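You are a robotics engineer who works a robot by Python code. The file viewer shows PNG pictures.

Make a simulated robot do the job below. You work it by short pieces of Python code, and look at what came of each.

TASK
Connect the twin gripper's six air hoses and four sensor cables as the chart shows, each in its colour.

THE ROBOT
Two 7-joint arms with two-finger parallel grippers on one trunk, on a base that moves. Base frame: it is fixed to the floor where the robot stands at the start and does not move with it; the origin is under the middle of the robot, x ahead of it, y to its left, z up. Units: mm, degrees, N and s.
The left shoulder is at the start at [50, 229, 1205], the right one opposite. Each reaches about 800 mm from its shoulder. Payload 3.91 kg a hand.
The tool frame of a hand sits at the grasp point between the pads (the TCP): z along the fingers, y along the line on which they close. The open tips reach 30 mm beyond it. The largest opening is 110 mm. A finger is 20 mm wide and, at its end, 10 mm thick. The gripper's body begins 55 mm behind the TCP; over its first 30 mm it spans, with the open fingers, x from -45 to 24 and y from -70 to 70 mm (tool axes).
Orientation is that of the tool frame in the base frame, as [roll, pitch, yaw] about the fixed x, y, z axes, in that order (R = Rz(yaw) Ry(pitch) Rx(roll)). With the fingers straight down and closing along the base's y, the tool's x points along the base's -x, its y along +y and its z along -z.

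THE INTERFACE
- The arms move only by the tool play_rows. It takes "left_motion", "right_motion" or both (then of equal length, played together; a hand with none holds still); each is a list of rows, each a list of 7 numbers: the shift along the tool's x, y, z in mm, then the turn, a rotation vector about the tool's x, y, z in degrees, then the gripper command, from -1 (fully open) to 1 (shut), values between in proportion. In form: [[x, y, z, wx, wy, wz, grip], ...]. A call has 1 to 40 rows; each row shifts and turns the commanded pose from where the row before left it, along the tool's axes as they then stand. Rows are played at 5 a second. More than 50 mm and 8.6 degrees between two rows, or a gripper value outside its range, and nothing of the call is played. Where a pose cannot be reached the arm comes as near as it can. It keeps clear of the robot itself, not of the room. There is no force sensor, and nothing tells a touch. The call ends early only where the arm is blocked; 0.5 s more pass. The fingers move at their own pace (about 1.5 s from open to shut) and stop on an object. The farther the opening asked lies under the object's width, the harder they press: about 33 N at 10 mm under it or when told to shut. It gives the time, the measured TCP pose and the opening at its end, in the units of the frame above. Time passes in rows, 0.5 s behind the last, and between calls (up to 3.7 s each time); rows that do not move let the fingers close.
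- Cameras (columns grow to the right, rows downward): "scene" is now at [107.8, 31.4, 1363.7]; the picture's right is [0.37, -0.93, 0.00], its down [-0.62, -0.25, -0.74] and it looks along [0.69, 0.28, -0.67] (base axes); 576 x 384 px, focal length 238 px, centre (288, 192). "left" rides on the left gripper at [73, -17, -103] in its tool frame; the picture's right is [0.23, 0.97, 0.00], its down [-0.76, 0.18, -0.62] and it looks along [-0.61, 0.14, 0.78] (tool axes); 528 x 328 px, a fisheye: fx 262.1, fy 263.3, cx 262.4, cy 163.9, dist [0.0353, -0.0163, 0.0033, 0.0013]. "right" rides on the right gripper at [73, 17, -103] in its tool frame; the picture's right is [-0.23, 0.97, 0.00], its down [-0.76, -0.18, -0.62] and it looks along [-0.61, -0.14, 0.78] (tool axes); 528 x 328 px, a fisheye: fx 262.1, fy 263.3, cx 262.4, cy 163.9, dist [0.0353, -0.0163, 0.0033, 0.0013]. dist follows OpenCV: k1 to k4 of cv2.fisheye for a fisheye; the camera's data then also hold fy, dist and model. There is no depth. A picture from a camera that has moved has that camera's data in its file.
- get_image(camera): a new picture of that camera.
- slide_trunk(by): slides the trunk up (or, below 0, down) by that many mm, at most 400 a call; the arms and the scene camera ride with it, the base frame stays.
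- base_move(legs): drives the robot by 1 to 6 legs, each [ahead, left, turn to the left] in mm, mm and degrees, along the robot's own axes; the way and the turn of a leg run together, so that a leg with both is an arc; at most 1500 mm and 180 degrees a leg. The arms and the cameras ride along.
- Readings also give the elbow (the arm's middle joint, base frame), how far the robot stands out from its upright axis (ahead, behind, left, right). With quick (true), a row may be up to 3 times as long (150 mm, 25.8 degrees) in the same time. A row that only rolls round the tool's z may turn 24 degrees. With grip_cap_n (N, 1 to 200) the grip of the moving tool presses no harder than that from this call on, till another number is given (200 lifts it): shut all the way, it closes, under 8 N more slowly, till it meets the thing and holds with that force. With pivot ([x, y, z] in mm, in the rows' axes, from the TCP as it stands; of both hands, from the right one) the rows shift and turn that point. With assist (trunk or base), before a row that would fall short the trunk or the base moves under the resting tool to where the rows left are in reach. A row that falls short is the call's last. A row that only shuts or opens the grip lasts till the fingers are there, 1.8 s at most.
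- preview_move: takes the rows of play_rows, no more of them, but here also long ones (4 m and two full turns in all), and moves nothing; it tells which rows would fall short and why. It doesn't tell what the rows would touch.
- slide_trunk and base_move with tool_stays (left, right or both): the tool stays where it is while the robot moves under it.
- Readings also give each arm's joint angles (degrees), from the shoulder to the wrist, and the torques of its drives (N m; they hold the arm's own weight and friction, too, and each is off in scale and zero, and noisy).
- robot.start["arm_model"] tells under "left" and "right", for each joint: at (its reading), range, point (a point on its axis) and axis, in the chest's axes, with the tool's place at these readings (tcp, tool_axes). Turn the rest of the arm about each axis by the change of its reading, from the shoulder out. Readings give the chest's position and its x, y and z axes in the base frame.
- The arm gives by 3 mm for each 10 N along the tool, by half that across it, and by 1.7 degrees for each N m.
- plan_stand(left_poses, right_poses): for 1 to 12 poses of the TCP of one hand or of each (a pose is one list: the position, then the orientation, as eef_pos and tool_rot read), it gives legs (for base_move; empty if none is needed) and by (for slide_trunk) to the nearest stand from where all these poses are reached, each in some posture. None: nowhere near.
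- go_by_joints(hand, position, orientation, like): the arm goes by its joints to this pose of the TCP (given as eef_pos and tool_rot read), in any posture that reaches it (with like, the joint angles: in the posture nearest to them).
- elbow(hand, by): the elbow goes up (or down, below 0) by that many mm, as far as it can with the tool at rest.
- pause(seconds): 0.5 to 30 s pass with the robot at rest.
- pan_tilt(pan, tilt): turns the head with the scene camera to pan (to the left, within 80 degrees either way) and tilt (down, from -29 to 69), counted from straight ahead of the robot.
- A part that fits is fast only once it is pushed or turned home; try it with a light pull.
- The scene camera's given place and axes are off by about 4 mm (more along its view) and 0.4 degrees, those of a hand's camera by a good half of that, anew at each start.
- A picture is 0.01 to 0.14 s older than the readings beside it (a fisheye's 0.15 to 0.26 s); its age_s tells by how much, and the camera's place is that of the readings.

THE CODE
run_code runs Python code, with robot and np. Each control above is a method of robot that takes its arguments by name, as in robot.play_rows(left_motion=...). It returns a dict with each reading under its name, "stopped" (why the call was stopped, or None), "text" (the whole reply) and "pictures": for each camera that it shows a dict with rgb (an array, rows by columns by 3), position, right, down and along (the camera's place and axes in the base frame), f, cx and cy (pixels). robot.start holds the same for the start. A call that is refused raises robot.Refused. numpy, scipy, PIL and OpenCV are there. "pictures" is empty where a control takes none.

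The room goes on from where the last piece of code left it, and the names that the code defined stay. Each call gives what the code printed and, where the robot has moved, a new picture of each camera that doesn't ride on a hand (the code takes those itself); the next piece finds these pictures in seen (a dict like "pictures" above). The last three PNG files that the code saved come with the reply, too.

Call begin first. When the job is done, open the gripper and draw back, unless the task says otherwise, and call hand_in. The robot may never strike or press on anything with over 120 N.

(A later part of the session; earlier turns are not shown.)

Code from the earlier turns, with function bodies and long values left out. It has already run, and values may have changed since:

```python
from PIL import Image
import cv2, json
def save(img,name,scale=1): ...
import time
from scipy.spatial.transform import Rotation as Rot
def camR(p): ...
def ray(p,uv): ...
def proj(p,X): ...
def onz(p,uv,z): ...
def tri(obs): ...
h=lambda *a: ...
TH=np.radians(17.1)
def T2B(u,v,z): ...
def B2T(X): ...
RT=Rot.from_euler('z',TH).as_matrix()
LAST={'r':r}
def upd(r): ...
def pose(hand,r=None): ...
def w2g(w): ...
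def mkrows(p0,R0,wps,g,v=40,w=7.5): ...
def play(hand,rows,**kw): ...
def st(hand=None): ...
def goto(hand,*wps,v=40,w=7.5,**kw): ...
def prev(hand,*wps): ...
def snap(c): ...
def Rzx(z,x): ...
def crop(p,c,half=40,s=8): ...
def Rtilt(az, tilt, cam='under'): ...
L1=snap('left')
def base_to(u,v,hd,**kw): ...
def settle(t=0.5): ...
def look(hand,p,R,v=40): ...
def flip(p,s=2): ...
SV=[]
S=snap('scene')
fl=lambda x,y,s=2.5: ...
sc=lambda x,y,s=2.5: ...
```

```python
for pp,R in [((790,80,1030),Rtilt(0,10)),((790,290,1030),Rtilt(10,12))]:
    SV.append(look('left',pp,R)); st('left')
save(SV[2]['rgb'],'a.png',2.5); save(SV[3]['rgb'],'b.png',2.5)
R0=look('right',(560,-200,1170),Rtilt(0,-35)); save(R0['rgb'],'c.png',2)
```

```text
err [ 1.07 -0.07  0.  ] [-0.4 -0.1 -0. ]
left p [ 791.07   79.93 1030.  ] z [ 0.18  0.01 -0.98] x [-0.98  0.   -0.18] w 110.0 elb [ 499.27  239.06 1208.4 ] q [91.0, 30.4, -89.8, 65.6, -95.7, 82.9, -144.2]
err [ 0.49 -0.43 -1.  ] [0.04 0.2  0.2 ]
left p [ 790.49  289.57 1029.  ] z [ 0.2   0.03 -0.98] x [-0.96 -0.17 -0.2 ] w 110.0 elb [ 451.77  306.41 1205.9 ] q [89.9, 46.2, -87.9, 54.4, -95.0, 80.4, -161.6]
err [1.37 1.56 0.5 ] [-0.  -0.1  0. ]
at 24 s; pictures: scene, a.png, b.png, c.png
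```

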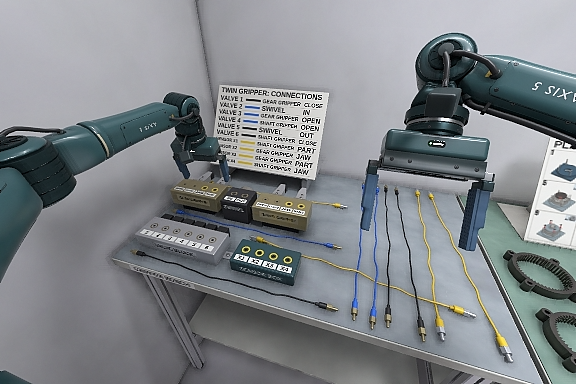

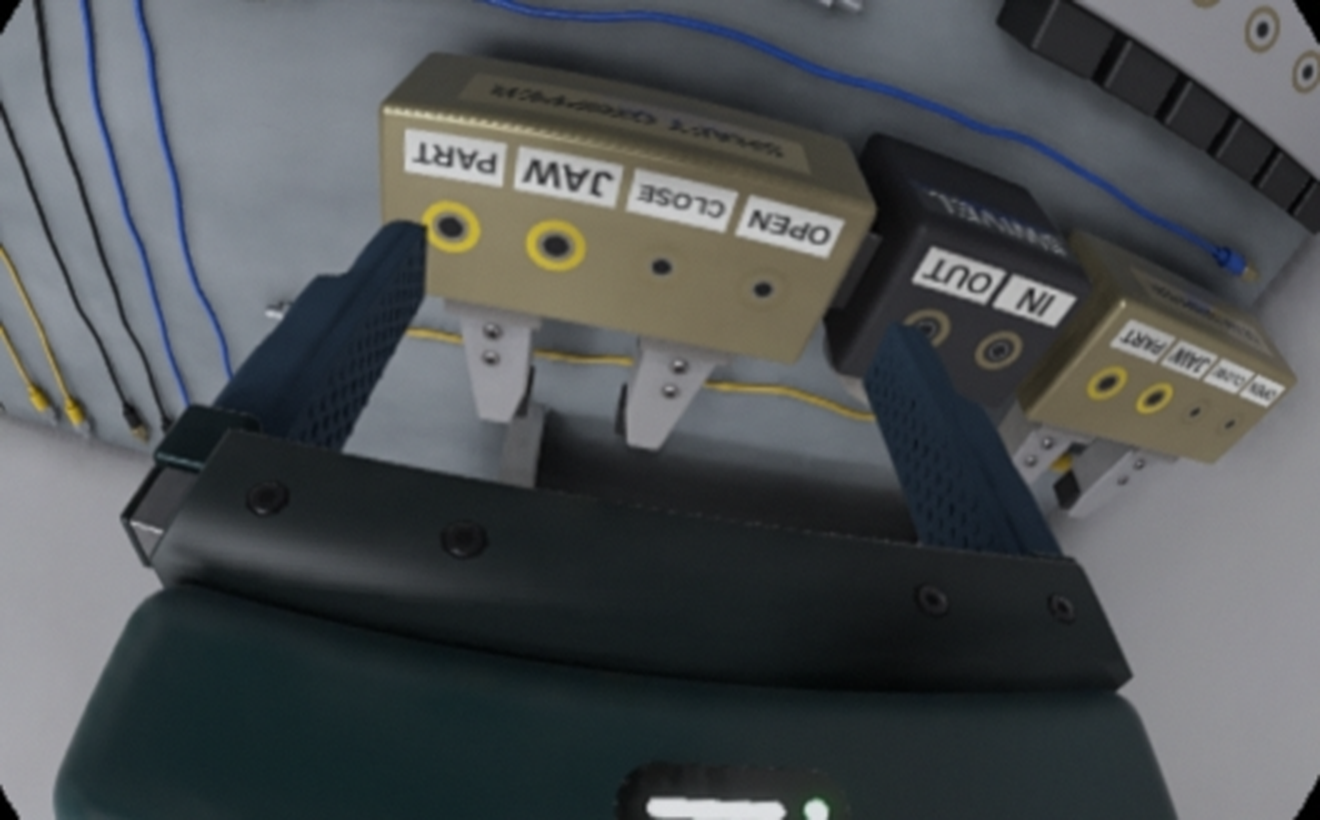

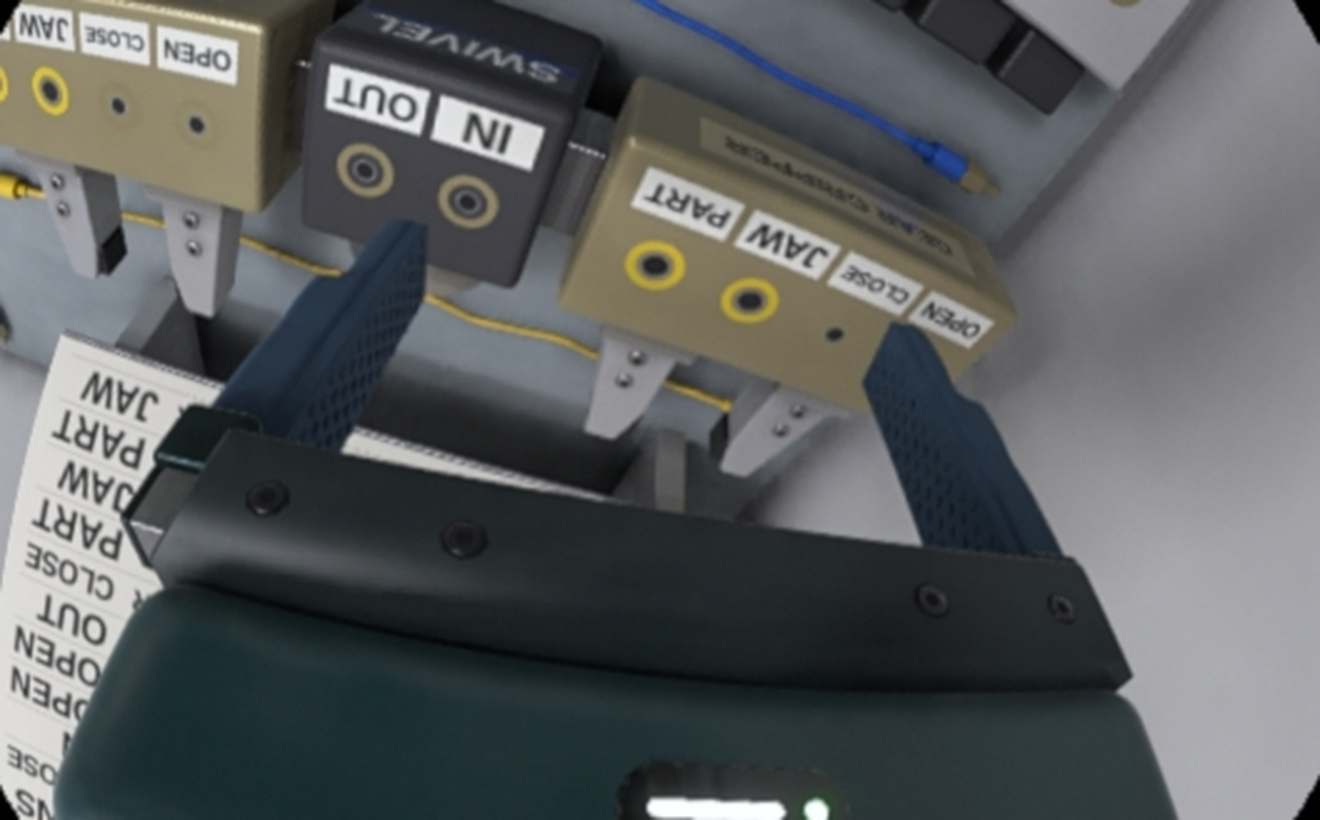

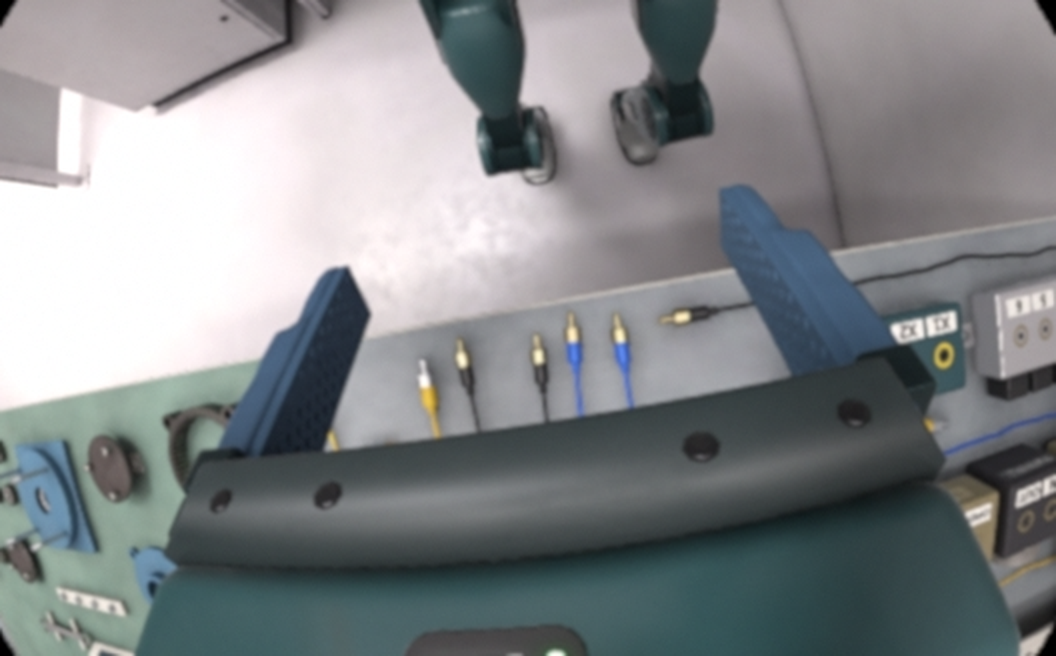

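```python
obs={
'V6':[(0,477,43),(1,977,272)],'V5':[(0,585,80),(1,1038,309)],'V4':[(0,691,123),(1,1091,342),(2,1262,29)],
'V3':[(0,790,169),(1,1135,371),(2,1308,72)],'V2':[(0,879,213),(1,1171,397)],'V1':[(0,956,255),(1,1202,418)],
'SP':[(2,451,227),(0,2,331)],'SJ':[(2,556,245),(3,50,91),(0,54,353)],'SC':[(2,661,267),(3,118,105),(0,113,378)],'SO':[(2,763,289),(3,197,124)],
'WO':[(2,926,328),(3,365,170)],'WI':[(2,998,349),(3,467,201)],'GP':[(2,1106,383),(3,654,265)],'GJ':[(2,1154,398),(3,749,300)],'GC':[(2,1195,412),(3,834,334)]}
SK={}
for k,o in obs.items():
    X,e=tri([(SV[i],sc(x,y)) for i,x,y in o]); SK[k]=X; print(k,X,np.round(e,2))
SK['GO']=onz(SV[2],sc(1229,424),SK['GC'][2])
for k,(x,y) in zip(['X1','X2','X3','X4'],[(761,156),(660,112),(555,71),(450,35)]):
    SK[k]=onz(SV[1],sc(x,y),894); print(k,SK[k])
print(SK['GO'])
```

```text
V6 [666.55 216.77 893.56] [1.25 1.02]
V5 [666.68 254.71 893.24] [0.93 0.72]
V4 [666.92 292.93 893.81] [0.79 1.08 0.64]
V3 [666.98 330.81 894.51] [1.06 1.22 0.62]
V2 [666.81 368.33 894.77] [1.02 0.71]
V1 [666.66 406.58 894.29] [1.3  0.91]
SP [838.59  13.29 927.57] [0.61 0.45]
SJ [837.81  51.63 928.31] [0.59 0.41 0.65]
SC [837.86  89.68 928.46] [0.83 0.36 0.57]
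SO [837.71 128.04 929.12] [0.28 0.29]
WO [837.08 197.21 929.65] [0.2  0.23]
WI [837.62 234.74 929.25] [0.01 0.02]
GP [838.09 303.83 929.48] [0.15 0.2 ]
GJ [837.85 341.84 929.66] [0.08 0.11]
GC [837.75 379.74 930.23] [0.02 0.03]
X1 [663.83 116.69 894.  ]
X2 [663.81  79.25 894.  ]
X3 [663.65  42.23 894.  ]
X4 [663.4   5.2 894. ]
[837.99 417.26 930.23]
at 24 s; pictures: none, as the robot has not moved
```

```python
def rect(p,c,half=(20,20),res=0.25,e1=(0,-1,0),e2=(-1,0,0),interp=cv2.INTER_CUBIC):
    # picture of the plane through c: right = e1, down = e2
    c=np.asarray(c,float); e1=np.asarray(e1,float); e2=np.asarray(e2,float)
    xs=np.arange(-half[0],half[0]+1e-6,res); ys=np.arange(-half[1],half[1]+1e-6,res)
    X=c+xs[None,:,None]*e1+ys[:,None,None]*e2
    uv=proj(p,X).astype(np.float32)
    return cv2.remap(p['rgb'],uv[...,0],uv[...,1],interp)
def grid(im,half,res,step=5,col=(255,0,0)):
    im=im.copy(); H,W=im.shape[:2]
    for k in range(-int(half[0]//step),int(half[0]//step)+1):
        x=int(round((k*step+half[0])/res)); L=14 if k%2==0 else 7
        cv2.line(im,(x,0),(x,L),col,1); cv2.line(im,(x,H-1),(x,H-1-L),col,1)
    for k in range(-int(half[1]//step),int(half[1]//step)+1):
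        y=int(round((k*step+half[1])/res)); L=14 if k%2==0 else 7
        cv2.line(im,(0,y),(L,y),col,1); cv2.line(im,(W-1,y),(W-1-L,y),col,1)
    cv2.drawMarker(im,(int(round(half[0]/res)),int(round(half[1]/res))),col,cv2.MARKER_CROSS,10,1)
    return im
def rg(p,c,half=(20,20),res=0.125,**k): return grid(rect(p,c,half,res,**k),half,res)
row1=np.hstack([rg(SV[0],SK['V4']),rg(SV[1],SK['X2']),rg(SV[2],SK['SC']),rg(SV[3],SK['WI'])])
save(row1,'a.png')
y1=onz(SV[1],sc(680,288),858); b1=onz(SV[1],sc(215,203),857); print(y1,b1)
row2=np.hstack([rg(SV[1],y1,(40,20)),rg(SV[1],b1,(40,20))])
row3=np.hstack([rg(SV[0],y1,(40,20)),rg(SV[0],onz(SV[0],sc(1018,82),857),(40,20))])
save(np.vstack([row2,row3]),'b.png')
print(tri([(SV[1],sc(722,309)),(SV[0],sc(298,152))]))
```

```text
[738.51 120.98 858.  ] [773.73 -97.63 857.  ]
(array([742.83, 143.73, 854.45]), [0.4181061474825064, 0.43698467227349724])
at 24 s; pictures: a.png, b.png
```

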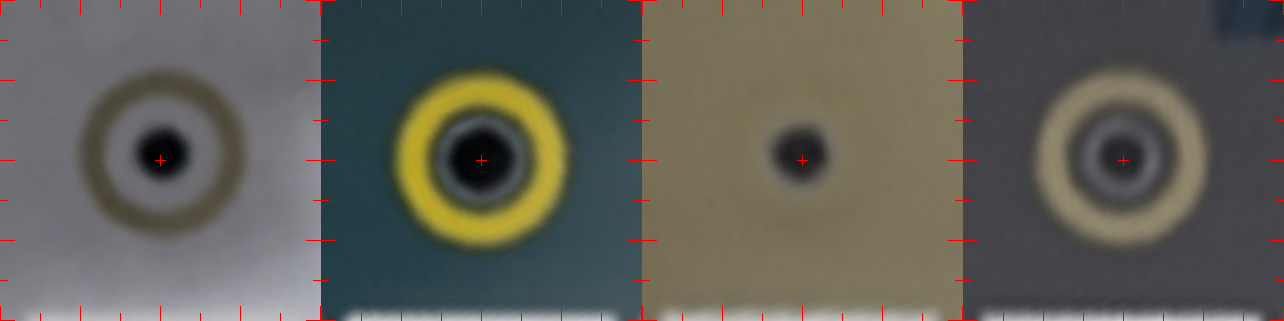

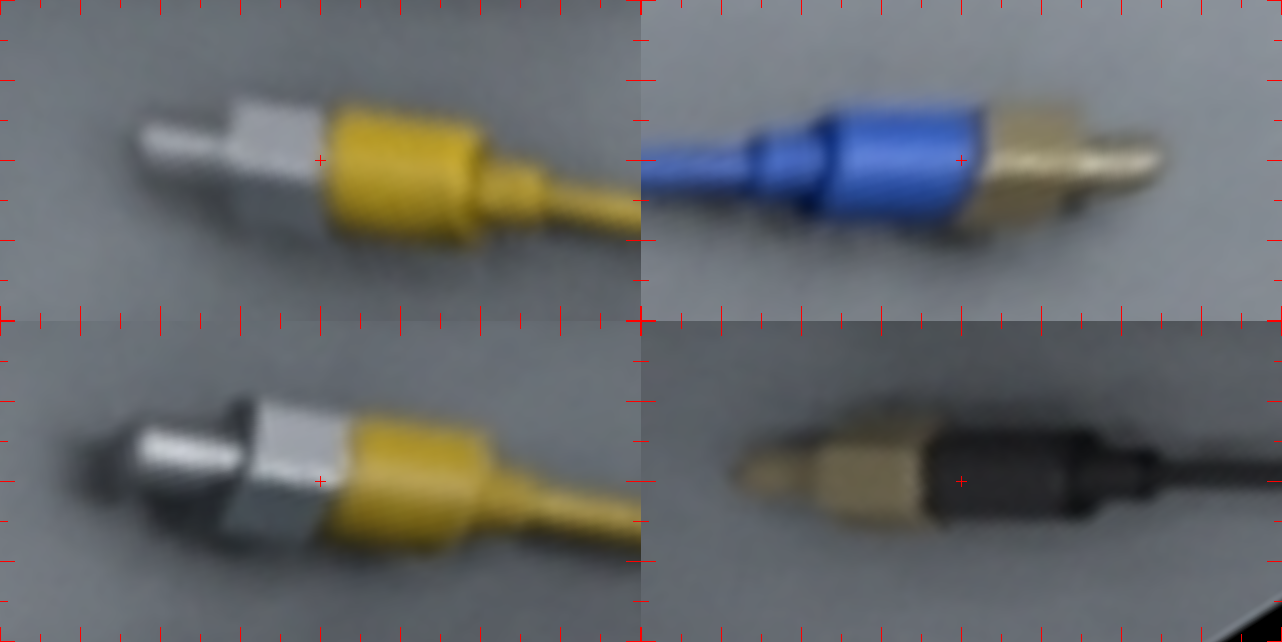

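```python
AM=robot.start['arm_model']
def fk(hand,q,full=False):
    m=AM[hand]; R=np.eye(3); t=np.zeros(3); pts=[]
    for i in range(7):
        a=np.array(m['axis'][i]); pt=np.array(m['point'][i])
        pts.append(R@pt+t)
        Ri=Rot.from_rotvec(a/np.linalg.norm(a)*np.radians(q[i]-m['at'][i])).as_matrix()
        t=t+R@(pt-Ri@pt); R=R@Ri
    p=R@np.array(m['tcp'])+t; Rt=R@np.array(m['tool_axes']).T
    return (p,Rt,np.array(pts)) if full else (p,Rt)
def chest(r=None):
    r=r or LAST['r']
    return RT.T@np.array(r['chest position']), RT.T@np.array(r['chest axes']).T
cp,cR=chest(); print(cp,cR)
for hd in ['left','right']:
    p,R=fk(hd,LAST['r'][hd+'_joint angles']); pp,RR=pose(hd)
    print(cp+cR@p-pp,np.degrees(Rot.from_matrix((cR@R).T@RR).as_rotvec()))
st()
print(LAST['r']['text'])
```

```text
[ 172.36 -131.81 1206.7 ] [[ 1.  0.  0.]
 [-0.  1.  0.]
 [ 0.  0.  1.]]
[ 0.1  -0.32  0.49] [-0.03  0.07 -0.  ]
[ 0.45 -1.36  0.05] [-0.04 -0.06  0.08]
left p [ 790.65  289.41 1029.  ] z [ 0.2   0.03 -0.98] x [-0.96 -0.17 -0.2 ] w 110.0 elb [ 451.77  306.41 1205.9 ] q [89.9, 46.2, -87.8, 54.4, -95.0, 80.4, -161.6]
right p [ 561.37 -198.44 1170.5 ] z [-0.57  0.   -0.82] x [-0.82  0.    0.57] w 109.9 elb [ 509.48 -446.34 1267.5 ] q [101.5, 20.0, -84.9, 80.4, -47.0, 114.8, -107.9]
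time_s: 24.4
left_eef_pos: [670.6, 509.1, 1029.0]
left_tool_rot: [-180.0, 11.8, -153.1]
left_width: 110.0
left_joint angles: [89.9, 46.2, -87.8, 54.4, -95.0, 80.4, -161.6]
left_joint torques: [14.65, 0.97, 5.1, -0.34, -0.16, -0.33, -0.05]
left_elbow: [341.7, 425.7, 1205.9]
right_eef_pos: [594.9, -24.6, 1170.5]
right_tool_rot: [180.0, -34.9, -162.9]
right_width: 109.9
right_joint angles: [101.5, 20.0, -84.9, 80.4, -47.0, 114.8, -107.9]
right_joint torques: [14.89, -0.29, 6.07, -0.37, 0.52, 0.46, -0.09]
right_elbow: [618.2, -276.8, 1267.5]
trunk travel left (down, up): [-425.0, 78.0]
robot x, y, heading: [201.9, -73.6, 16.9]
stands out: [651.0, 295.0, 498.0, 380.0]
chest position: [203.5, -75.3, 1206.7]
chest axes: [[0.9566, 0.2913, 0.0], [-0.2913, 0.9566, 0.0], [0.0, 0.0, 1.0]]
head pan, tilt: [16.9, 35.1]
at 24 s; pictures: none, as the robot has not moved
```

```python
from scipy.optimize import least_squares
def ik(hand,p,R,q0=None,elb=None,wq=0.02):
    cp,cR=chest(); pl=cR.T@(np.asarray(p,float)-cp); Rl=cR.T@R
    rg_=np.array(AM[hand]['range']); q0=np.array(q0 if q0 is not None else LAST['r'][hand+'_joint angles'],float)
    q0=np.clip(q0,rg_[:,0]+1.01,rg_[:,1]-1.01)
    def f(q):
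        a,b,pts=fk(hand,q,True)
        return np.r_[a-pl,np.degrees(Rot.from_matrix(Rl.T@b).as_rotvec())*3,wq*(q-q0)]
    s=least_squares(f,q0,bounds=(rg_[:,0]+1,rg_[:,1]-1))
    a,b,pts=fk(hand,s.x,True)
    return s.x,float(np.linalg.norm(f(s.x)[:6])),cp+pts@cR.T
def yawpath(p0,p1,az0,az1,t0,t1,n=None):
    n=n or int(max(1,np.ceil(abs(az1-az0)/30)))
    return [(np.array(p0,float)+(np.array(p1,float)-np.array(p0,float))*k/n,Rtilt(az0+(az1-az0)*k/n,t0+(t1-t0)*k/n)) for k in range(1,n+1)]
for az in [90,-90]:
    print(az,prev('right',*yawpath((560,-200,1170),(600,-250,1120),0,az,-35,0))['text'])
    print(ik('right',(600,-250,1120),Rtilt(az,0))[:2])
```

```text
90 right hand would fall short: row 3 (row 3: joint 6, 7 at its end (1 is at the shoulder); short by 21.0 mm and 24.0 degrees; another posture of the arm reaches the last pose; with assist the robot looks for a place from which the rows are in reach)
(array([  86.93,   29.35,  -66.72,  111.87,  -89.17,  114.  , -171.  ]), 66.36754525594108)
-90 every row is in reach
(array([109.6 ,  34.72, -95.36, 103.91, -73.  ,  91.89, -21.46]), 0.019279885812002684)
at 24 s; pictures: scene
```

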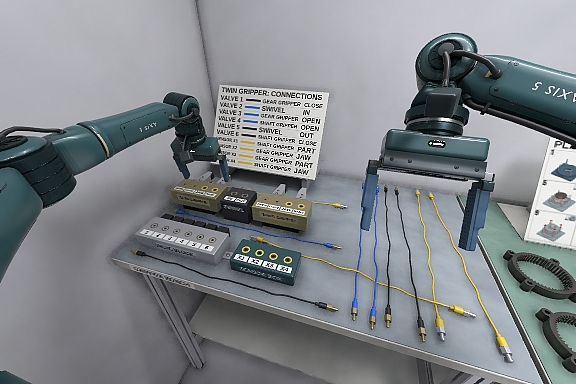

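```python
wps=yawpath((560,-200,1170),(600,-250,1120),0,-180,-35,10)
print(prev('right',*wps)['text'])
goto('right',*wps); settle(); st('right')
R1=snap('right'); save(R1['rgb'],'a.png',2)
```

```text
every row is in reach
right p [ 599.21 -249.21 1119.3 ] z [-0.18 -0.01 -0.98] x [ 0.98  0.   -0.18] w 109.9 elb [ 458.12 -486.09 1365.1 ] q [125.3, 27.2, -119.0, 95.8, -51.2, 83.4, 55.5]
at 31 s; pictures: scene, a.png
```

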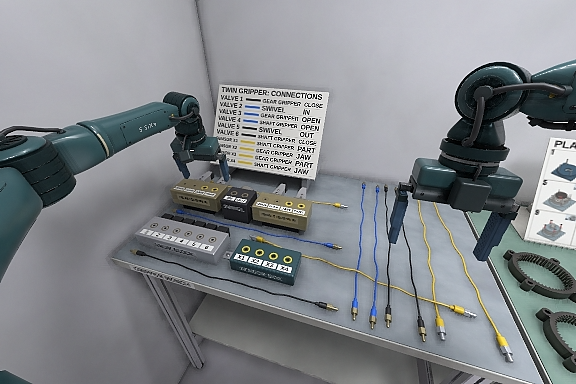

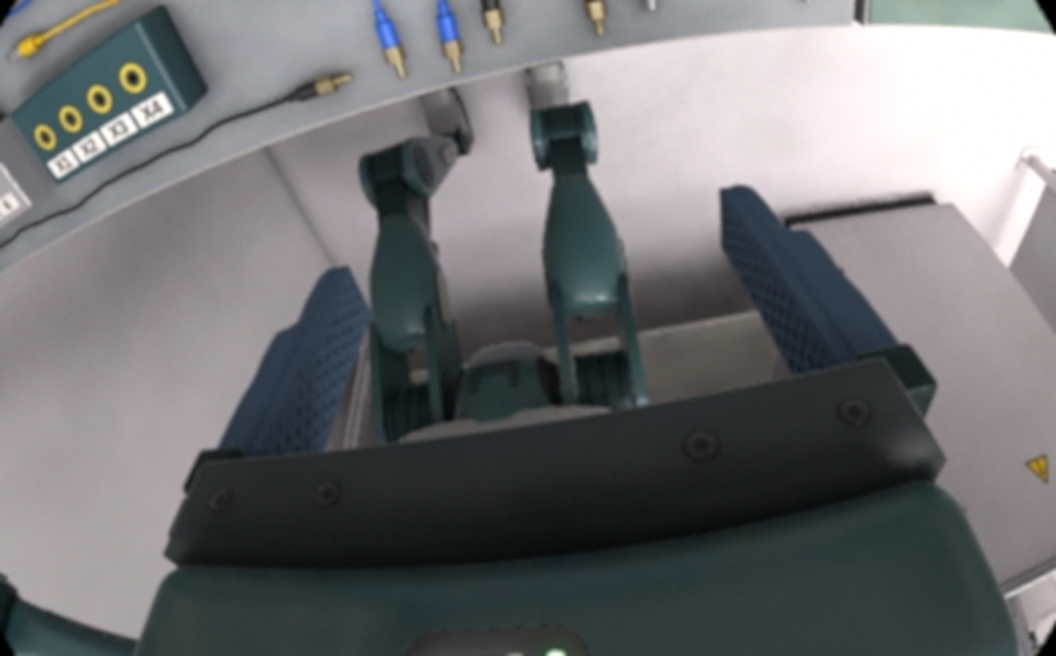

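```python
goto('left',(np.array([620,200,1080.]),Rtilt(10,10)))
goto('right',*yawpath((600,-250,1120),(560,-260,1130),-180,0,10,0))
base_to(262,-130,0); settle(); st(); print(chest()[0])
CAL=[]
for pp,R in [((740,230,1040),Rtilt(0,0)),((700,100,1000),Rtilt(-20,25)),((720,300,1010),Rtilt(25,45)),((790,130,1000),Rtilt(-15,40))]:
    t=prev('left',(np.array(pp,float),R))['text']
    if 'every row' not in t: print(pp,t); continue
    CAL.append(look('left',pp,R)); st('left')
save(np.vstack([np.hstack([c['rgb'] for c in CAL[:2]]),np.hstack([c['rgb'] for c in CAL[2:4]])]),'a.png',1.3)
```

```text
base [ 260.68 -133.13] -0.10000000000000142 [483.0, 295.0, 573.0, 472.0]
left p [ 711.46  199.31 1082.5 ] z [ 0.17  0.03 -0.98] x [-0.97 -0.17 -0.18] w 110.0 elb [ 444.57  379.24 1228.7 ] q [99.8, 68.8, -89.8, 110.3, -91.4, 91.3, -128.4]
right p [ 648.88 -261.87 1130.  ] z [ 0.    0.01 -1.  ] x [-1.    0.01 -0.  ] w 109.9 elb [ 541.15 -544.39 1305.3 ] q [113.8, 39.6, -95.8, 113.0, -69.6, 91.3, -107.1]
[ 262.89 -130.36 1205.5 ]
err [-2.33 -0.56 -0.2 ] [-0.3  0.2  0. ]
left p [ 737.67  229.44 1039.8 ] z [-0.    0.01 -1.  ] x [-1.  0.  0.] w 110.0 elb [ 472.78  365.86 1217.7 ] q [94.8, 63.4, -92.0, 93.8, -87.7, 92.4, -149.4]
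err [0.76 1.64 0.9 ] [ 0.16 -0.2  -0.09]
left p [ 700.76  101.64 1000.9 ] z [ 0.4  -0.15 -0.9 ] x [-0.85  0.31 -0.43] w 110.0 elb [ 457.04  377.61 1197.9 ] q [87.3, 67.3, -93.7, 125.7, -111.4, 66.3, -136.8]
err [ 1.43 -1.95  0.5 ] [ 0.02 -0.1  -0.28]
left p [ 721.43  298.05 1010.5 ] z [ 0.64  0.3  -0.71] x [-0.64 -0.3  -0.71] w 110.0 elb [ 352.05  408.75 1197.2 ] q [79.5, 86.6, -91.5, 123.3, -141.6, 63.9, -102.7]
err [-0.91 -2.8  -1.2 ] [-0.1  0.3  0. ]
left p [789.09 127.2  998.8 ] z [ 0.62 -0.16 -0.77] x [-0.74  0.2  -0.64] w 110.0 elb [ 461.36  369.89 1192.6 ] q [83.6, 65.1, -94.7, 113.3, -124.6, 50.4, -133.8]
at 49 s; pictures: scene, a.png
```

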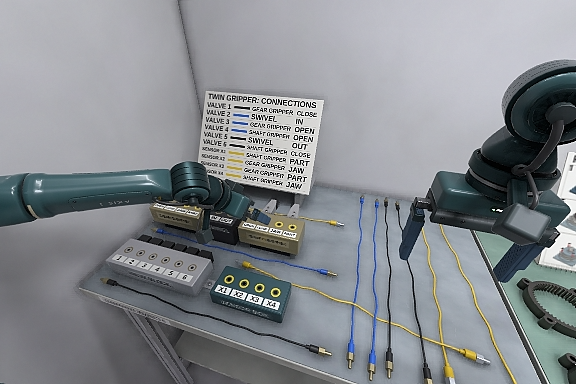

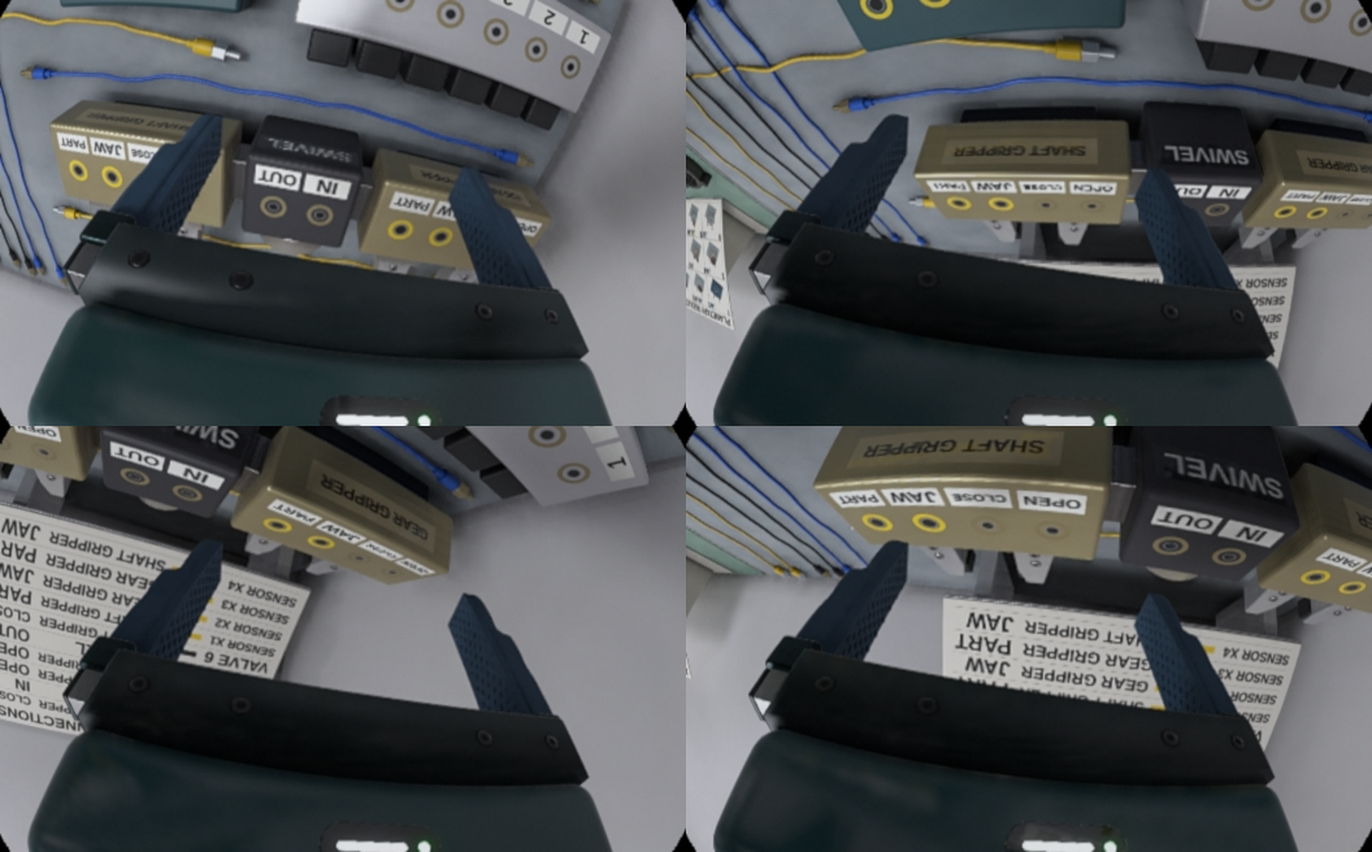

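```python
from scipy.ndimage import map_coordinates, gaussian_filter
from scipy.optimize import minimize
def samp(p,X):
    uv=proj(p,X).astype(np.float32)
    if 'f32' not in p: p['f32']=p['rgb'].astype(np.float32)
    sh=uv.shape[:-1]; uv=uv.reshape(-1,2)
    out=np.stack([map_coordinates(p['f32'][...,c],[uv[:,1],uv[:,0]],order=1,mode='nearest') for c in range(3)],-1)
    return out.reshape(sh+(3,))
_an=np.arange(32)*2*np.pi/32
def ringcost(p,c,rmax=12.5,rmin=1.5):
    rs=np.arange(rmin,rmax,0.75)
    X=np.asarray(c)[...,None,None,:]+np.stack([rs[:,None]*np.cos(_an),rs[:,None]*np.sin(_an),np.zeros((len(rs),32))],-1)
    I=samp(p,X)
    m=I.mean(-2,keepdims=True)
    return ((I-m)**2).mean((-1,-2,-3))/(((I-I.mean((-2,-3),keepdims=True))**2).mean((-1,-2,-3))+1)
def findring(p,c,srch=6,rmax=12.5):
    c=np.asarray(c,float)
    uv=proj(p,c+np.array([[a,b,0] for a in(-11,11) for b in (-11,11)]))
    H,W=p['rgb'].shape[:2]
    if (uv<0).any() or (uv[:,0]>W-1).any() or (uv[:,1]>H-1).any(): return None
    g=np.array([[a,b,0] for a in np.arange(-srch,srch+.1,1) for b in np.arange(-srch,srch+.1,1)])
    cs=ringcost(p,c+g,rmax); c0=c+g[np.argmin(cs)]
    s=minimize(lambda d:ringcost(p,c0+np.array([d[0],d[1],0]),rmax),[0,0],method='Nelder-Mead',options=dict(xatol=.02,fatol=1e-4,initial_simplex=[[0,0],[.5,0],[0,.5]]))
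    X=c0+np.array([s.x[0],s.x[1],0])
    return X,proj(p,X),float(s.fun)
def detect(p,thr=0.3,keys=None):
    out={}
    for k in (keys or SK):
        f=findring(p,SK[k],rmax=(7 if k in('SO','SC','GO','GC') else 12.5))
        if f is not None and f[2]<thr: out[k]=f
    p['det']=out
    return out
for pp,R in [((690,230,1010),Rtilt(0,0)),((640,70,980),Rtilt(10,25)),((660,70,1030),Rtilt(-70,0)),((630,300,980),Rtilt(10,35))]:
    t=prev('left',(np.array(pp,float),R))['text']
    if 'every row' not in t: print(pp,t); continue
    CAL.append(look('left',pp,R))
for i,p in enumerate(CAL):
    d=detect(p); print(i,{k:(np.round(v[0][:2]-SK[k][:2],1).tolist(),round(v[2],2)) for k,v in d.items()})
```

```text
err [-0.23  1.2  -0.2 ] [ 0.1 -0.1  0.5]
err [ 1.34  2.74 -0.9 ] [-0.01 -0.   -0.45]
(660, 70, 1030) left hand would fall short: row 1 (row 1: joint 7 at its end (1 is at the shoulder); short by 8.0 mm and 11.0 degrees; another posture of the arm reaches the last pose; with assist the robot looks for a place from which the rows are in reach)
err [-0.62  0.84  0.8 ] [-0.29 -0.1   0.16]
0 {'V3': ([0.4, -0.8], 0.0), 'V2': ([0.5, -0.5], 0.0), 'V1': ([0.8, -0.4], 0.0), 'SP': ([-0.9, -0.1], 0.01), 'SJ': ([-0.6, 0.1], 0.01), 'SC': ([1.9, -5.3], 0.25), 'WO': ([-0.6, -0.3], 0.02), 'WI': ([-0.8, 0.1], 0.03), 'GP': ([-1.3, -0.3], 0.01), 'GJ': ([-1.1, -0.4], 0.01)}
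1 {'SP': ([2.3, -0.9], 0.02), 'SJ': ([1.7, -0.3], 0.02), 'SC': ([1.6, 0.1], 0.03), 'SO': ([0.5, 0.0], 0.02), 'WI': ([0.6, 0.7], 0.06), 'GP': ([-0.1, 0.6], 0.02), 'GJ': ([-0.1, 0.5], 0.03), 'GC': ([-0.8, -0.2], 0.06)}
2 {'V1': ([0.6, -0.9], 0.01), 'SO': ([-1.3, 1.0], 0.03), 'WO': ([-1.8, 0.3], 0.08), 'WI': ([-1.5, 0.4], 0.1), 'GP': ([-2.5, -0.4], 0.03), 'GJ': ([-2.6, -0.9], 0.03), 'GC': ([-3.6, -2.2], 0.1), 'GO': ([-3.9, -2.4], 0.16)}
3 {'SP': ([2.0, -1.9], 0.02), 'SJ': ([1.6, -0.9], 0.02), 'SC': ([1.3, -0.6], 0.02), 'SO': ([0.4, -0.4], 0.02), 'WO': ([0.4, -0.8], 0.08), 'WI': ([0.6, -0.0], 0.1), 'GP': ([-0.2, -0.5], 0.02)}
4 {'V6': ([0.0, -0.5], 0.07), 'V5': ([-0.1, -0.5], 0.0), 'V4': ([-0.3, -0.9], 0.01), 'V3': ([-0.5, -1.1], 0.0), 'V2': ([-0.3, -0.9], 0.0), 'V1': ([0.0, -0.9], 0.0), 'SO': ([0.1, -6.1], 0.19), 'WI': ([-3.8, -5.6], 0.27), 'GP': ([-4.5, -4.9], 0.23), 'GJ': ([-4.8, -2.8], 0.22), 'GC': ([-4.8, -0.9], 0.25), 'X1': ([1.2, 4.0], 0.01), 'X2': ([1.1, 4.4], 0.01), 'X3': ([1.2, 4.4], 0.01), 'X4': ([1.4, 4.5], 0.01)}
5 {'V6': ([0.2, 0.5], 0.02), 'V5': ([0.4, 1.0], 0.03), 'V4': ([-0.2, 0.0], 0.05), 'V3': ([-0.7, -1.2], 0.09), 'V2': ([-1.0, -1.6], 0.1), 'V1': ([-0.2, -0.7], 0.13), 'SP': ([-0.4, 1.6], 0.06), 'SJ': ([-1.6, 1.3], 0.06), 'SC': ([-2.2, 0.9], 0.15), 'SO': ([-3.5, -0.0], 0.24), 'GP': ([9.1, -1.4], 0.27), 'GJ': ([2.8, -7.6], 0.23), 'GC': ([-7.9, -7.7], 0.1), 'GO': ([-8.4, -6.5], 0.18), 'X1': ([-1.7, -0.2], 0.01), 'X2': ([-1.8, 0.6], 0.01), 'X3': ([-1.7, 1.0], 0.01), 'X4': ([-1.4, 1.4], 0.01)}
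6 {'V6': ([2.9, -0.2], 0.01), 'V5': ([3.1, 0.0], 0.01), 'V4': ([2.3, -0.1], 0.01), 'V3': ([1.4, -0.3], 0.01), 'V2': ([1.2, -0.3], 0.02), 'V1': ([2.0, -0.4], 0.03), 'SP': ([6.2, -4.1], 0.23), 'SJ': ([4.3, -2.0], 0.19), 'SC': ([2.6, -0.7], 0.27), 'GP': ([-1.0, -0.1], 0.19), 'GJ': ([-1.4, -0.5], 0.3), 'GC': ([-2.7, -0.8], 0.29)}
at 55 s; pictures: scene
```

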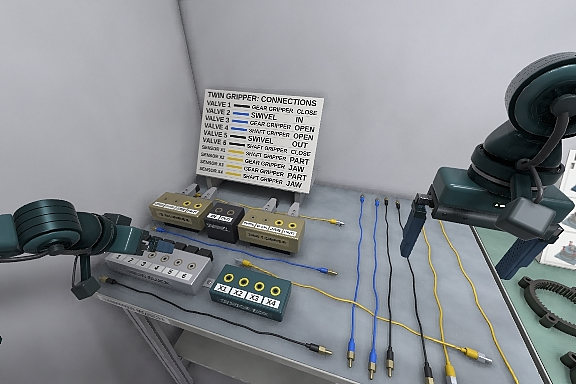

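```python
goto('left',(np.array([600,330,1130.]),Rtilt(20,20)))
CALR=[]
for pp,R in [((690,30,1010),Rtilt(0,0)),((800,30,1030),Rtilt(30,10)),((700,-20,990),Rtilt(60,35)),((800,-20,1000),Rtilt(70,40)),((650,60,980),Rtilt(25,30)),((730,80,1040),Rtilt(-40,0))]:
    t=prev('right',(np.array(pp,float),R))['text']
    if 'every row' not in t: print(pp,t); continue
    CALR.append(look('right',pp,R)); st('right')
for i,p in enumerate(CALR):
    d=detect(p,0.12); print(i,{k:(np.round(v[0][:2]-SK[k][:2],1).tolist(),round(v[2],2)) for k,v in d.items()})
ims=[c['rgb'] for c in CALR]+[CALR[0]['rgb']*0]*6
save(np.vstack([np.hstack(ims[:2]),np.hstack(ims[2:4]),np.hstack(ims[4:6])]),'a.png',1.3)
```

```text
err [-1.1   1.11  0.4 ] [-0. -0.  0.]
right p [ 688.9    31.11 1010.4 ] z [ 0.  0. -1.] x [-1.  0.  0.] w 109.9 elb [ 601.36 -254.47 1239.  ] q [97.7, -16.5, -100.9, 62.1, -77.2, 82.0, -103.4]
err [ 1.99  0.74 -2.3 ] [ 0.2  0.1 -0. ]
right p [ 801.99   30.74 1027.7 ] z [ 0.15  0.08 -0.99] x [-0.85 -0.49 -0.17] w 109.9 elb [ 591.87 -223.41 1226.1 ] q [95.2, -22.8, -99.6, 33.9, -82.1, 78.7, -153.7]
err [-0.33 -3.68  0.8 ] [ 0.12 -0.2   0.16]
right p [699.67 -23.68 990.8 ] z [ 0.29  0.5  -0.82] x [-0.41 -0.71 -0.58] w 109.9 elb [ 613.36 -405.9  1230.7 ] q [95.4, 11.5, -106.3, 101.5, -110.8, 44.7, -139.1]
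err [1.25 2.42 2.1 ] [-0.26  0.1  -0.31]
right p [ 801.25  -17.58 1002.1 ] z [ 0.22  0.6  -0.77] x [-0.26 -0.72 -0.64] w 109.9 elb [ 586.98 -298.49 1330.7 ] q [117.3, -9.5, -147.2, 75.3, -161.6, -19.2, -68.5]
(650, 60, 980) right hand would fall short: row 1 (row 1: joint 3, 5 at its end (1 is at the shoulder); short by 132.0 mm and 37.0 degrees; another posture of the arm reaches the last pose; with assist the robot looks for a place from which the rows are in reach)
(730, 80, 1040) right hand would fall short: row 1, 2 (row 1: joint 3, 5 at its end (1 is at the shoulder); short by 56.0 mm and 52.0 degrees; no clear posture reaches the last pose from here; it does with the base 71.0 mm ahead and 71.0 to the left; it does with the tool turned by [14.0, -6.0, 0.0] degrees about the base axes; with assist the robot looks for a place from which the rows are in reach)
0 {'V6': ([4.6, 2.0], 0.0), 'V5': ([4.7, 2.8], 0.01), 'V4': ([4.4, 2.5], 0.01), 'GP': ([4.9, 3.6], 0.02), 'GJ': ([5.1, 3.9], 0.04), 'X1': ([5.8, 1.3], 0.0), 'X2': ([5.7, 1.3], 0.03), 'X3': ([5.8, 0.9], 0.01), 'X4': ([5.9, 0.5], 0.02)}
1 {'V5': ([1.2, 6.3], 0.01), 'V4': ([1.1, 6.1], 0.02), 'SP': ([1.8, 3.1], 0.02), 'SJ': ([2.3, 3.4], 0.01), 'SC': ([2.3, 4.1], 0.0), 'SO': ([2.2, 4.0], 0.01), 'GP': ([2.4, 7.0], 0.02), 'GJ': ([2.7, 7.4], 0.04), 'GC': ([2.6, 7.4], 0.11)}
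2 {'V1': ([0.0, 15.9], 0.11), 'SJ': ([6.1, 9.1], 0.08), 'X1': ([2.0, 2.0], 0.03), 'X2': ([1.9, 1.7], 0.02), 'X3': ([1.9, 1.1], 0.02)}
3 {'V2': ([-1.8, 11.1], 0.12), 'SP': ([1.3, 9.1], 0.01), 'SJ': ([1.5, 9.2], 0.02), 'X1': ([3.0, 0.3], 0.03), 'X2': ([2.9, 0.3], 0.02)}
at 66 s; pictures: scene, a.png
```

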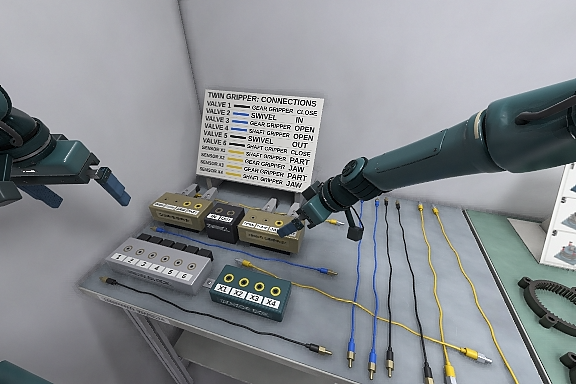

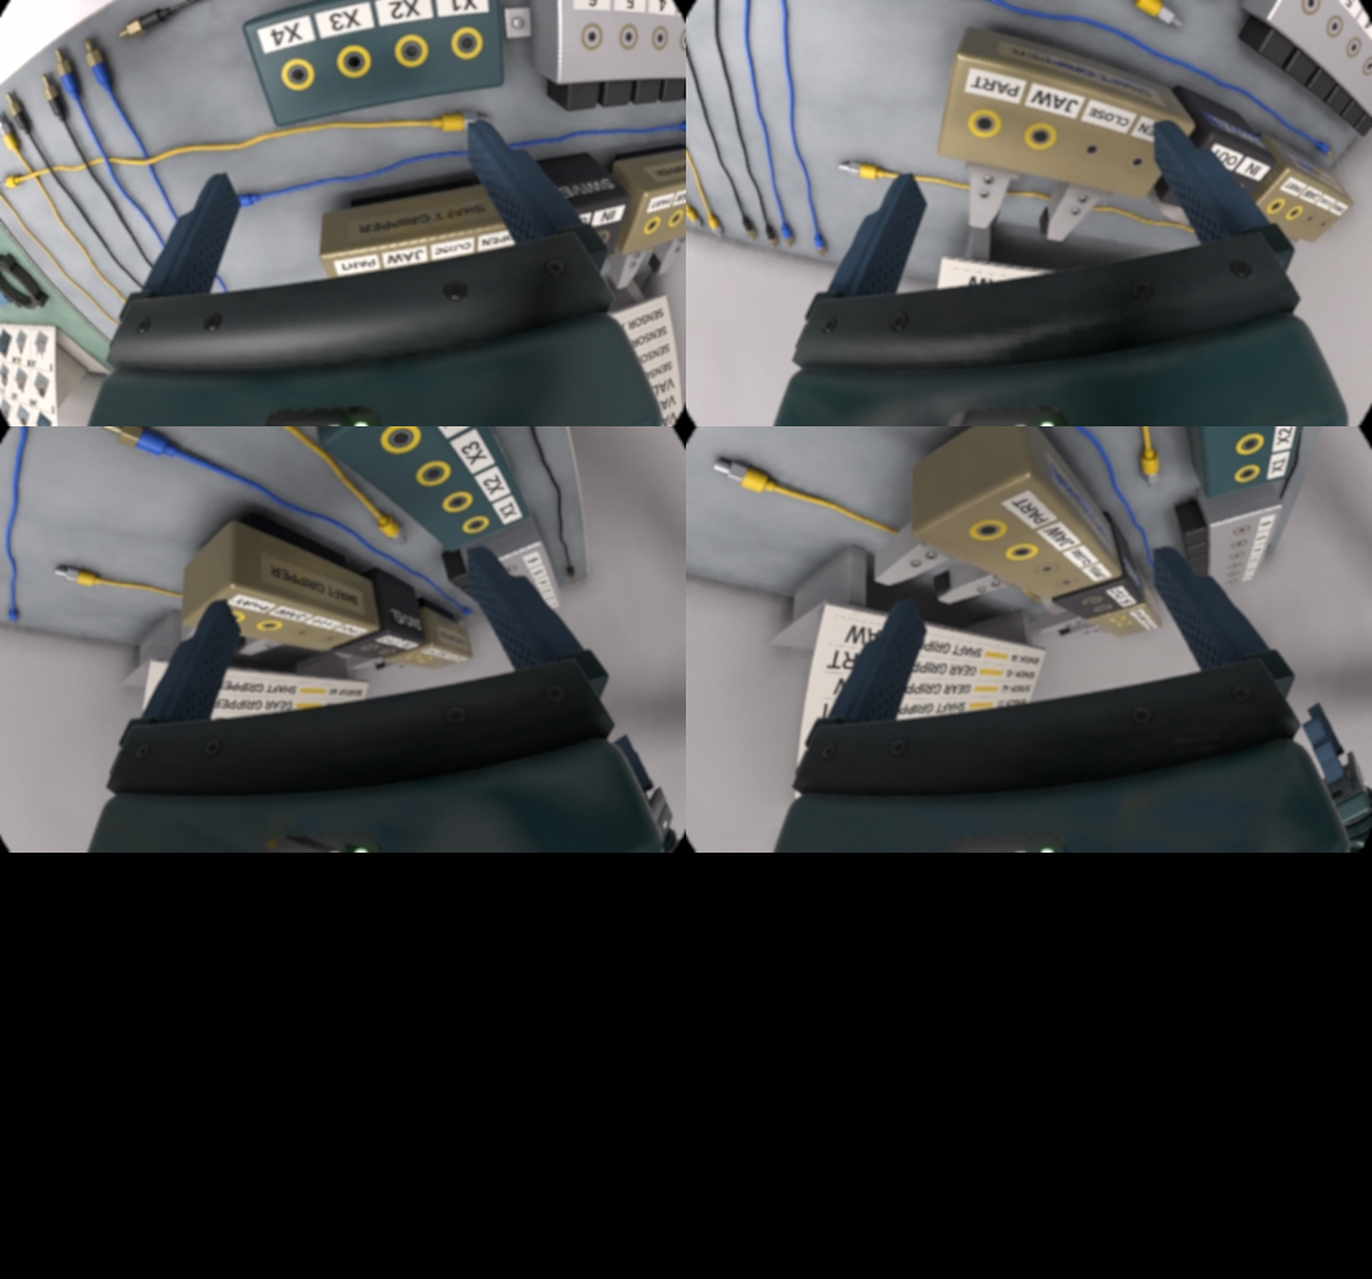

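```python
for p in SV: detect(p,0.07)
for p in CAL: detect(p,0.07)
for p in CALR: detect(p,0.07)
KEYS=list(SK)
MOUNT={'left':np.zeros(6),'right':np.zeros(6),'scene':np.zeros(6)}
def corrected(p,m,w=None):
    # m: shift (mm) and turn (deg) in the camera's own axes ; w: world shift and turn about the camera
    if 'raw' not in p: p['raw']=(np.array(p['position'],float),camR(p))
    o,R=p['raw']
    o2=o+R@m[:3]; R2=R@Rot.from_rotvec(np.radians(m[3:])).as_matrix()
    if w is not None:
        o2=o2+w[:3]; R2=Rot.from_rotvec(np.radians(w[3:])).as_matrix()@R2
    q=dict(p); q['position']=o2; q['right'],q['down'],q['along']=R2.T
    return q
def model_sockets(x):
    out={}
    def row(o,ang,names,offs):
        d=np.array([np.sin(np.radians(ang)),np.cos(np.radians(ang)),0])
        for n,f in zip(names,offs): out[n]=o+d*f
    row(x[0:3],x[3],['V6','V5','V4','V3','V2','V1'],38*np.arange(6))
    row(x[4:7],x[7],['X4','X3','X2','X1'],38*np.arange(4))
    row(x[8:11],x[11],['SP','SJ','SC','SO','WO','WI','GP','GJ','GC','GO'],[0,38,76,114,x[12],x[12]+38,x[13],x[13]+38,x[13]+76,x[13]+114])
    return out
def bundle(ims,sp=0.5,sr=0.1):
    x0=np.r_[SK['V6'],0,SK['X4'],0,SK['SP'],0,184,291,np.zeros(12),np.zeros(3),np.zeros(6*len(ims))]
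    def f(x):
        S_=model_sockets(x); res=[]
        for i,p in enumerate(ims):
            m=x[14:20] if p['cam']=='left' else x[20:26]
            w=x[29+6*i:35+6*i].copy()
            res+= [w[:3]/sp,w[3:]/sr]
            if p['cam']=='right': w[:3]+=x[26:29]
            q=corrected(p,m,w)
            ks=list(p['det'])
            if ks: res.append(((proj(q,np.array([S_[k] for k in ks]))-np.array([p['det'][k][1] for k in ks]))/0.2).ravel())
        res+=[x[14:17]/2.5,x[17:20]/.3,x[20:23]/2.5,x[23:26]/.3,x[26:29]/1.0]
        return np.concatenate(res)
    s=least_squares(f,x0,loss='soft_l1',f_scale=2)
    return s
IMS=CAL+CALR
t=time.time(); s=bundle(IMS); x=s.x; print(time.time()-t,s.cost,len(s.fun))
print(x[:14]); print('L',x[14:20],'R',x[20:26],'Roff',x[26:29])
S_=model_sockets(x)
for i,p in enumerate(IMS):
    w=x[29+6*i:35+6*i].copy(); w0=w.copy()
    if p['cam']=='right': w[:3]+=x[26:29]
    q=corrected(p,x[14:20] if p['cam']=='left' else x[20:26],w)
    print(p['cam'],w0,{k:round(float(np.linalg.norm(proj(q,S_[k])-v[1])),2) for k,v in p['det'].items()})
```

```text
2.3973264694213867 10.39634384646322 231
[667.28 215.9  895.13   0.19 666.33   3.9  890.35   0.24 836.09  13.01 930.61   0.23 182.82 289.69]
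L [-0.15  0.92 -1.33 -0.03 -0.21  0.02] R [-1.8  -2.26 -1.36  0.06 -0.15 -0.02] Roff [0.02 0.21 0.06]
left [-0.16  0.14 -0.02  0.03  0.04 -0.05] {'V3': 0.07, 'V2': 0.03, 'V1': 0.05, 'SP': 0.04, 'SJ': 0.01, 'WO': 0.03, 'WI': 0.02, 'GP': 0.02, 'GJ': 0.02}
left [ 0.2   0.   -0.46  0.01  0.06 -0.04] {'SP': 0.07, 'SJ': 0.0, 'SC': 0.03, 'SO': 0.03, 'WI': 0.02, 'GP': 0.06, 'GJ': 0.01, 'GC': 0.05}
left [ 0.2   0.1   0.36 -0.02 -0.08 -0.04] {'V1': 0.09, 'SO': 0.1, 'GP': 0.09, 'GJ': 0.06}
left [-0.08 -0.07 -0.1  -0.01  0.02  0.  ] {'SP': 0.03, 'SJ': 0.08, 'SC': 0.14, 'SO': 0.1, 'GP': 0.03}
left [ 0.33  0.28  0.08  0.05 -0.05  0.02] {'V6': 0.09, 'V5': 0.08, 'V4': 0.05, 'V3': 0.02, 'V2': 0.02, 'V1': 0.02, 'X1': 0.03, 'X2': 0.01, 'X3': 0.0, 'X4': 0.01}
left [ 0.05 -0.48  0.2  -0.03 -0.06 -0.02] {'V6': 0.06, 'V5': 0.05, 'V4': 0.04, 'SP': 0.06, 'SJ': 0.09, 'X1': 0.02, 'X2': 0.01, 'X3': 0.07, 'X4': 0.08}
left [-0.61 -0.05 -0.1   0.02  0.06  0.04] {'V6': 0.03, 'V5': 0.04, 'V4': 0.11, 'V3': 0.02, 'V2': 0.02, 'V1': 0.12}
right [-0.27  0.24  0.06  0.02  0.05 -0.03] {'V6': 0.01, 'V5': 0.07, 'V4': 0.12, 'GP': 0.14, 'GJ': 0.08, 'X1': 0.08, 'X2': 0.07, 'X3': 0.02, 'X4': 0.04}
right [ 0.19 -0.04 -0.18 -0.05 -0.02  0.01] {'V5': 0.05, 'V4': 0.02, 'SP': 0.03, 'SJ': 0.01, 'SC': 0.03, 'SO': 0.02, 'GP': 0.05, 'GJ': 0.05}
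right [ 0.16 -0.23 -0.07 -0.01 -0.01 -0.  ] {'X1': 0.08, 'X2': 0.03, 'X3': 0.13}
right [-0.08  0.09  0.21  0.05  0.01  0.02] {'SP': 0.06, 'SJ': 0.09, 'X1': 0.05, 'X2': 0.03}
at 66 s; pictures: none, as the robot has not moved
```

```python
SK=model_sockets(x); MOUNT['left']=x[14:20].copy(); MOUNT['right']=x[20:26].copy()
for k in SK: print(k,SK[k])
_snap0=snap
def snap(c):
    p=_snap0(c); q=corrected(p,MOUNT[c]); return q
def refine(p,thr=0.06,sp=0.6,sr=0.12,keys=None,verbose=True):
    d=detect(p,thr,keys); ks=list(d)
    if len(ks)<2:
        if verbose: print('refine: too few',ks)
        return p
    X=np.array([SK[k] for k in ks]); U=np.array([d[k][1] for k in ks])
    f=lambda w: np.r_[w[:3]/sp,w[3:]/sr,((proj(corrected(p,MOUNT[p['cam']],w),X)-U)/0.15).ravel()]
    s=least_squares(f,np.zeros(6),loss='soft_l1',f_scale=2)
    q=corrected(p,MOUNT[p['cam']],s.x); q['w']=s.x
    if verbose: print('refine',p['cam'],len(ks),s.x,'res',np.round(np.abs(f(s.x)[6:]).max()*.15,2))
    return q
def margin(hand,q):
    rg_=np.array(AM[hand]['range']); return np.minimum(q-rg_[:,0],rg_[:,1]-q)
def postures(hand,p,R,n=24,seed=0):
    rs=np.random.RandomState(seed); rg_=np.array(AM[hand]['range']); out=[]
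    base=np.array([95,35,-90,95,-90,70,-110.])
    for i in range(n):
        q0=base+rs.randn(7)*np.array([30,25,35,20,50,40,70]) if i else base
        q,e,pts=ik(hand,p,R,q0)
        if e<1: out.append((float(margin(hand,q).min()),q,pts[3]))
    out.sort(key=lambda a:-a[0]); return out
for m,q,e in postures('right',(680,-80,1030),Rtilt(80,65))[:10]: print(round(m),q.round(),e.round())
st()
```

```text
V6 [667.28 215.9  895.13]
V5 [667.4  253.9  895.13]
V4 [667.53 291.9  895.13]
V3 [667.65 329.9  895.13]
V2 [667.77 367.9  895.13]
V1 [667.9  405.9  895.13]
X4 [666.33   3.9  890.35]
X3 [666.48  41.9  890.35]
X2 [666.64  79.9  890.35]
X1 [666.79 117.9  890.35]
SP [836.09  13.01 930.61]
SJ [836.25  51.   930.61]
SC [836.4   89.   930.61]
SO [836.55 127.   930.61]
WO [836.83 195.83 930.61]
WI [836.98 233.83 930.61]
GP [837.25 302.7  930.61]
GJ [837.41 340.7  930.61]
GC [837.56 378.7  930.61]
GO [837.71 416.7  930.61]
27 [ 100.   32. -120.  113. -136.   -1. -136.] [ 580. -511. 1241.]
27 [ 100.   32. -120.  113. -130.   -1. -142.] [ 580. -511. 1241.]
27 [ 100.   32. -120.  113. -129.   -1. -143.] [ 580. -511. 1241.]
27 [ 100.   32. -120.  113. -127.   -1. -145.] [ 580. -511. 1242.]
27 [ 100.   32. -120.  113.   55.    1.   33.] [ 580. -511. 1242.]
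25 [ 100.   32. -120.  113. -139.   -1. -134.] [ 580. -511. 1240.]
25 [ 100.   32. -120.  113. -125.   -1. -147.] [ 580. -511. 1242.]
24 [ 100.   32. -119.  113. -140.   -1. -132.] [ 580. -512. 1240.]
20 [ 100.   32. -120.  113. -120.   -1. -152.] [ 580. -510. 1243.]
18 [ 100.   32. -120.  113. -118.   -1. -154.] [ 581. -510. 1243.]
left p [ 601.49  328.88 1129.3 ] z [ 0.32  0.12 -0.94] x [-0.89 -0.32 -0.34] w 110.0 elb [ 275.97  409.35 1206.4 ] q [95.3, 100.8, -73.2, 123.1, -92.2, 94.1, -138.9]
right p [ 801.25  -17.58 1002.1 ] z [ 0.22  0.6  -0.77] x [-0.26 -0.72 -0.64] w 109.9 elb [ 586.98 -298.49 1330.7 ] q [117.3, -9.5, -147.2, 75.3, -161.6, -19.2, -68.5]
at 66 s; pictures: none, as the robot has not moved
```

```python
def gbj(hand,p,R,like=None):
    kw={} if like is None else {'like':[float(a) for a in like]}
    r=upd(robot.go_by_joints(hand=hand,position=[float(a) for a in RT@np.asarray(p,float)],orientation=[float(a) for a in Rot.from_matrix(RT@R).as_euler('xyz',degrees=True)],**kw))
    return r
pr,Rr=pose('right')
goto('right',(np.array([760,-150,1090.]),Rr)); st('right')
tgt=(np.array([700,-150,1090.]),Rtilt(55,40))
ps=[a for a in postures('right',*tgt) if a[1][5]>0]
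for m,q,e in ps[:4]: print(round(m),q.round(),e.round())
```

```text
right p [ 771.64 -105.67 1058.2 ] z [ 0.22  0.62 -0.75] x [-0.25 -0.71 -0.66] w 109.9 elb [ 561.93 -385.37 1388.2 ] q [129.6, 6.7, -146.8, 95.2, -162.7, -18.2, -74.1]
24 [ 101.   39.  -96.  120. -103.   51. -147.] [ 559. -542. 1250.]
24 [ 124.   33. -122.  120.  -95.   31. -142.] [ 540. -515. 1346.]
24 [ 122.   34. -120.  120.  -96.   33. -143.] [ 542. -518. 1339.]
24 [ 103.   39.  -98.  120. -102.   50. -147.] [ 558. -541. 1258.]
at 68 s; pictures: scene
```

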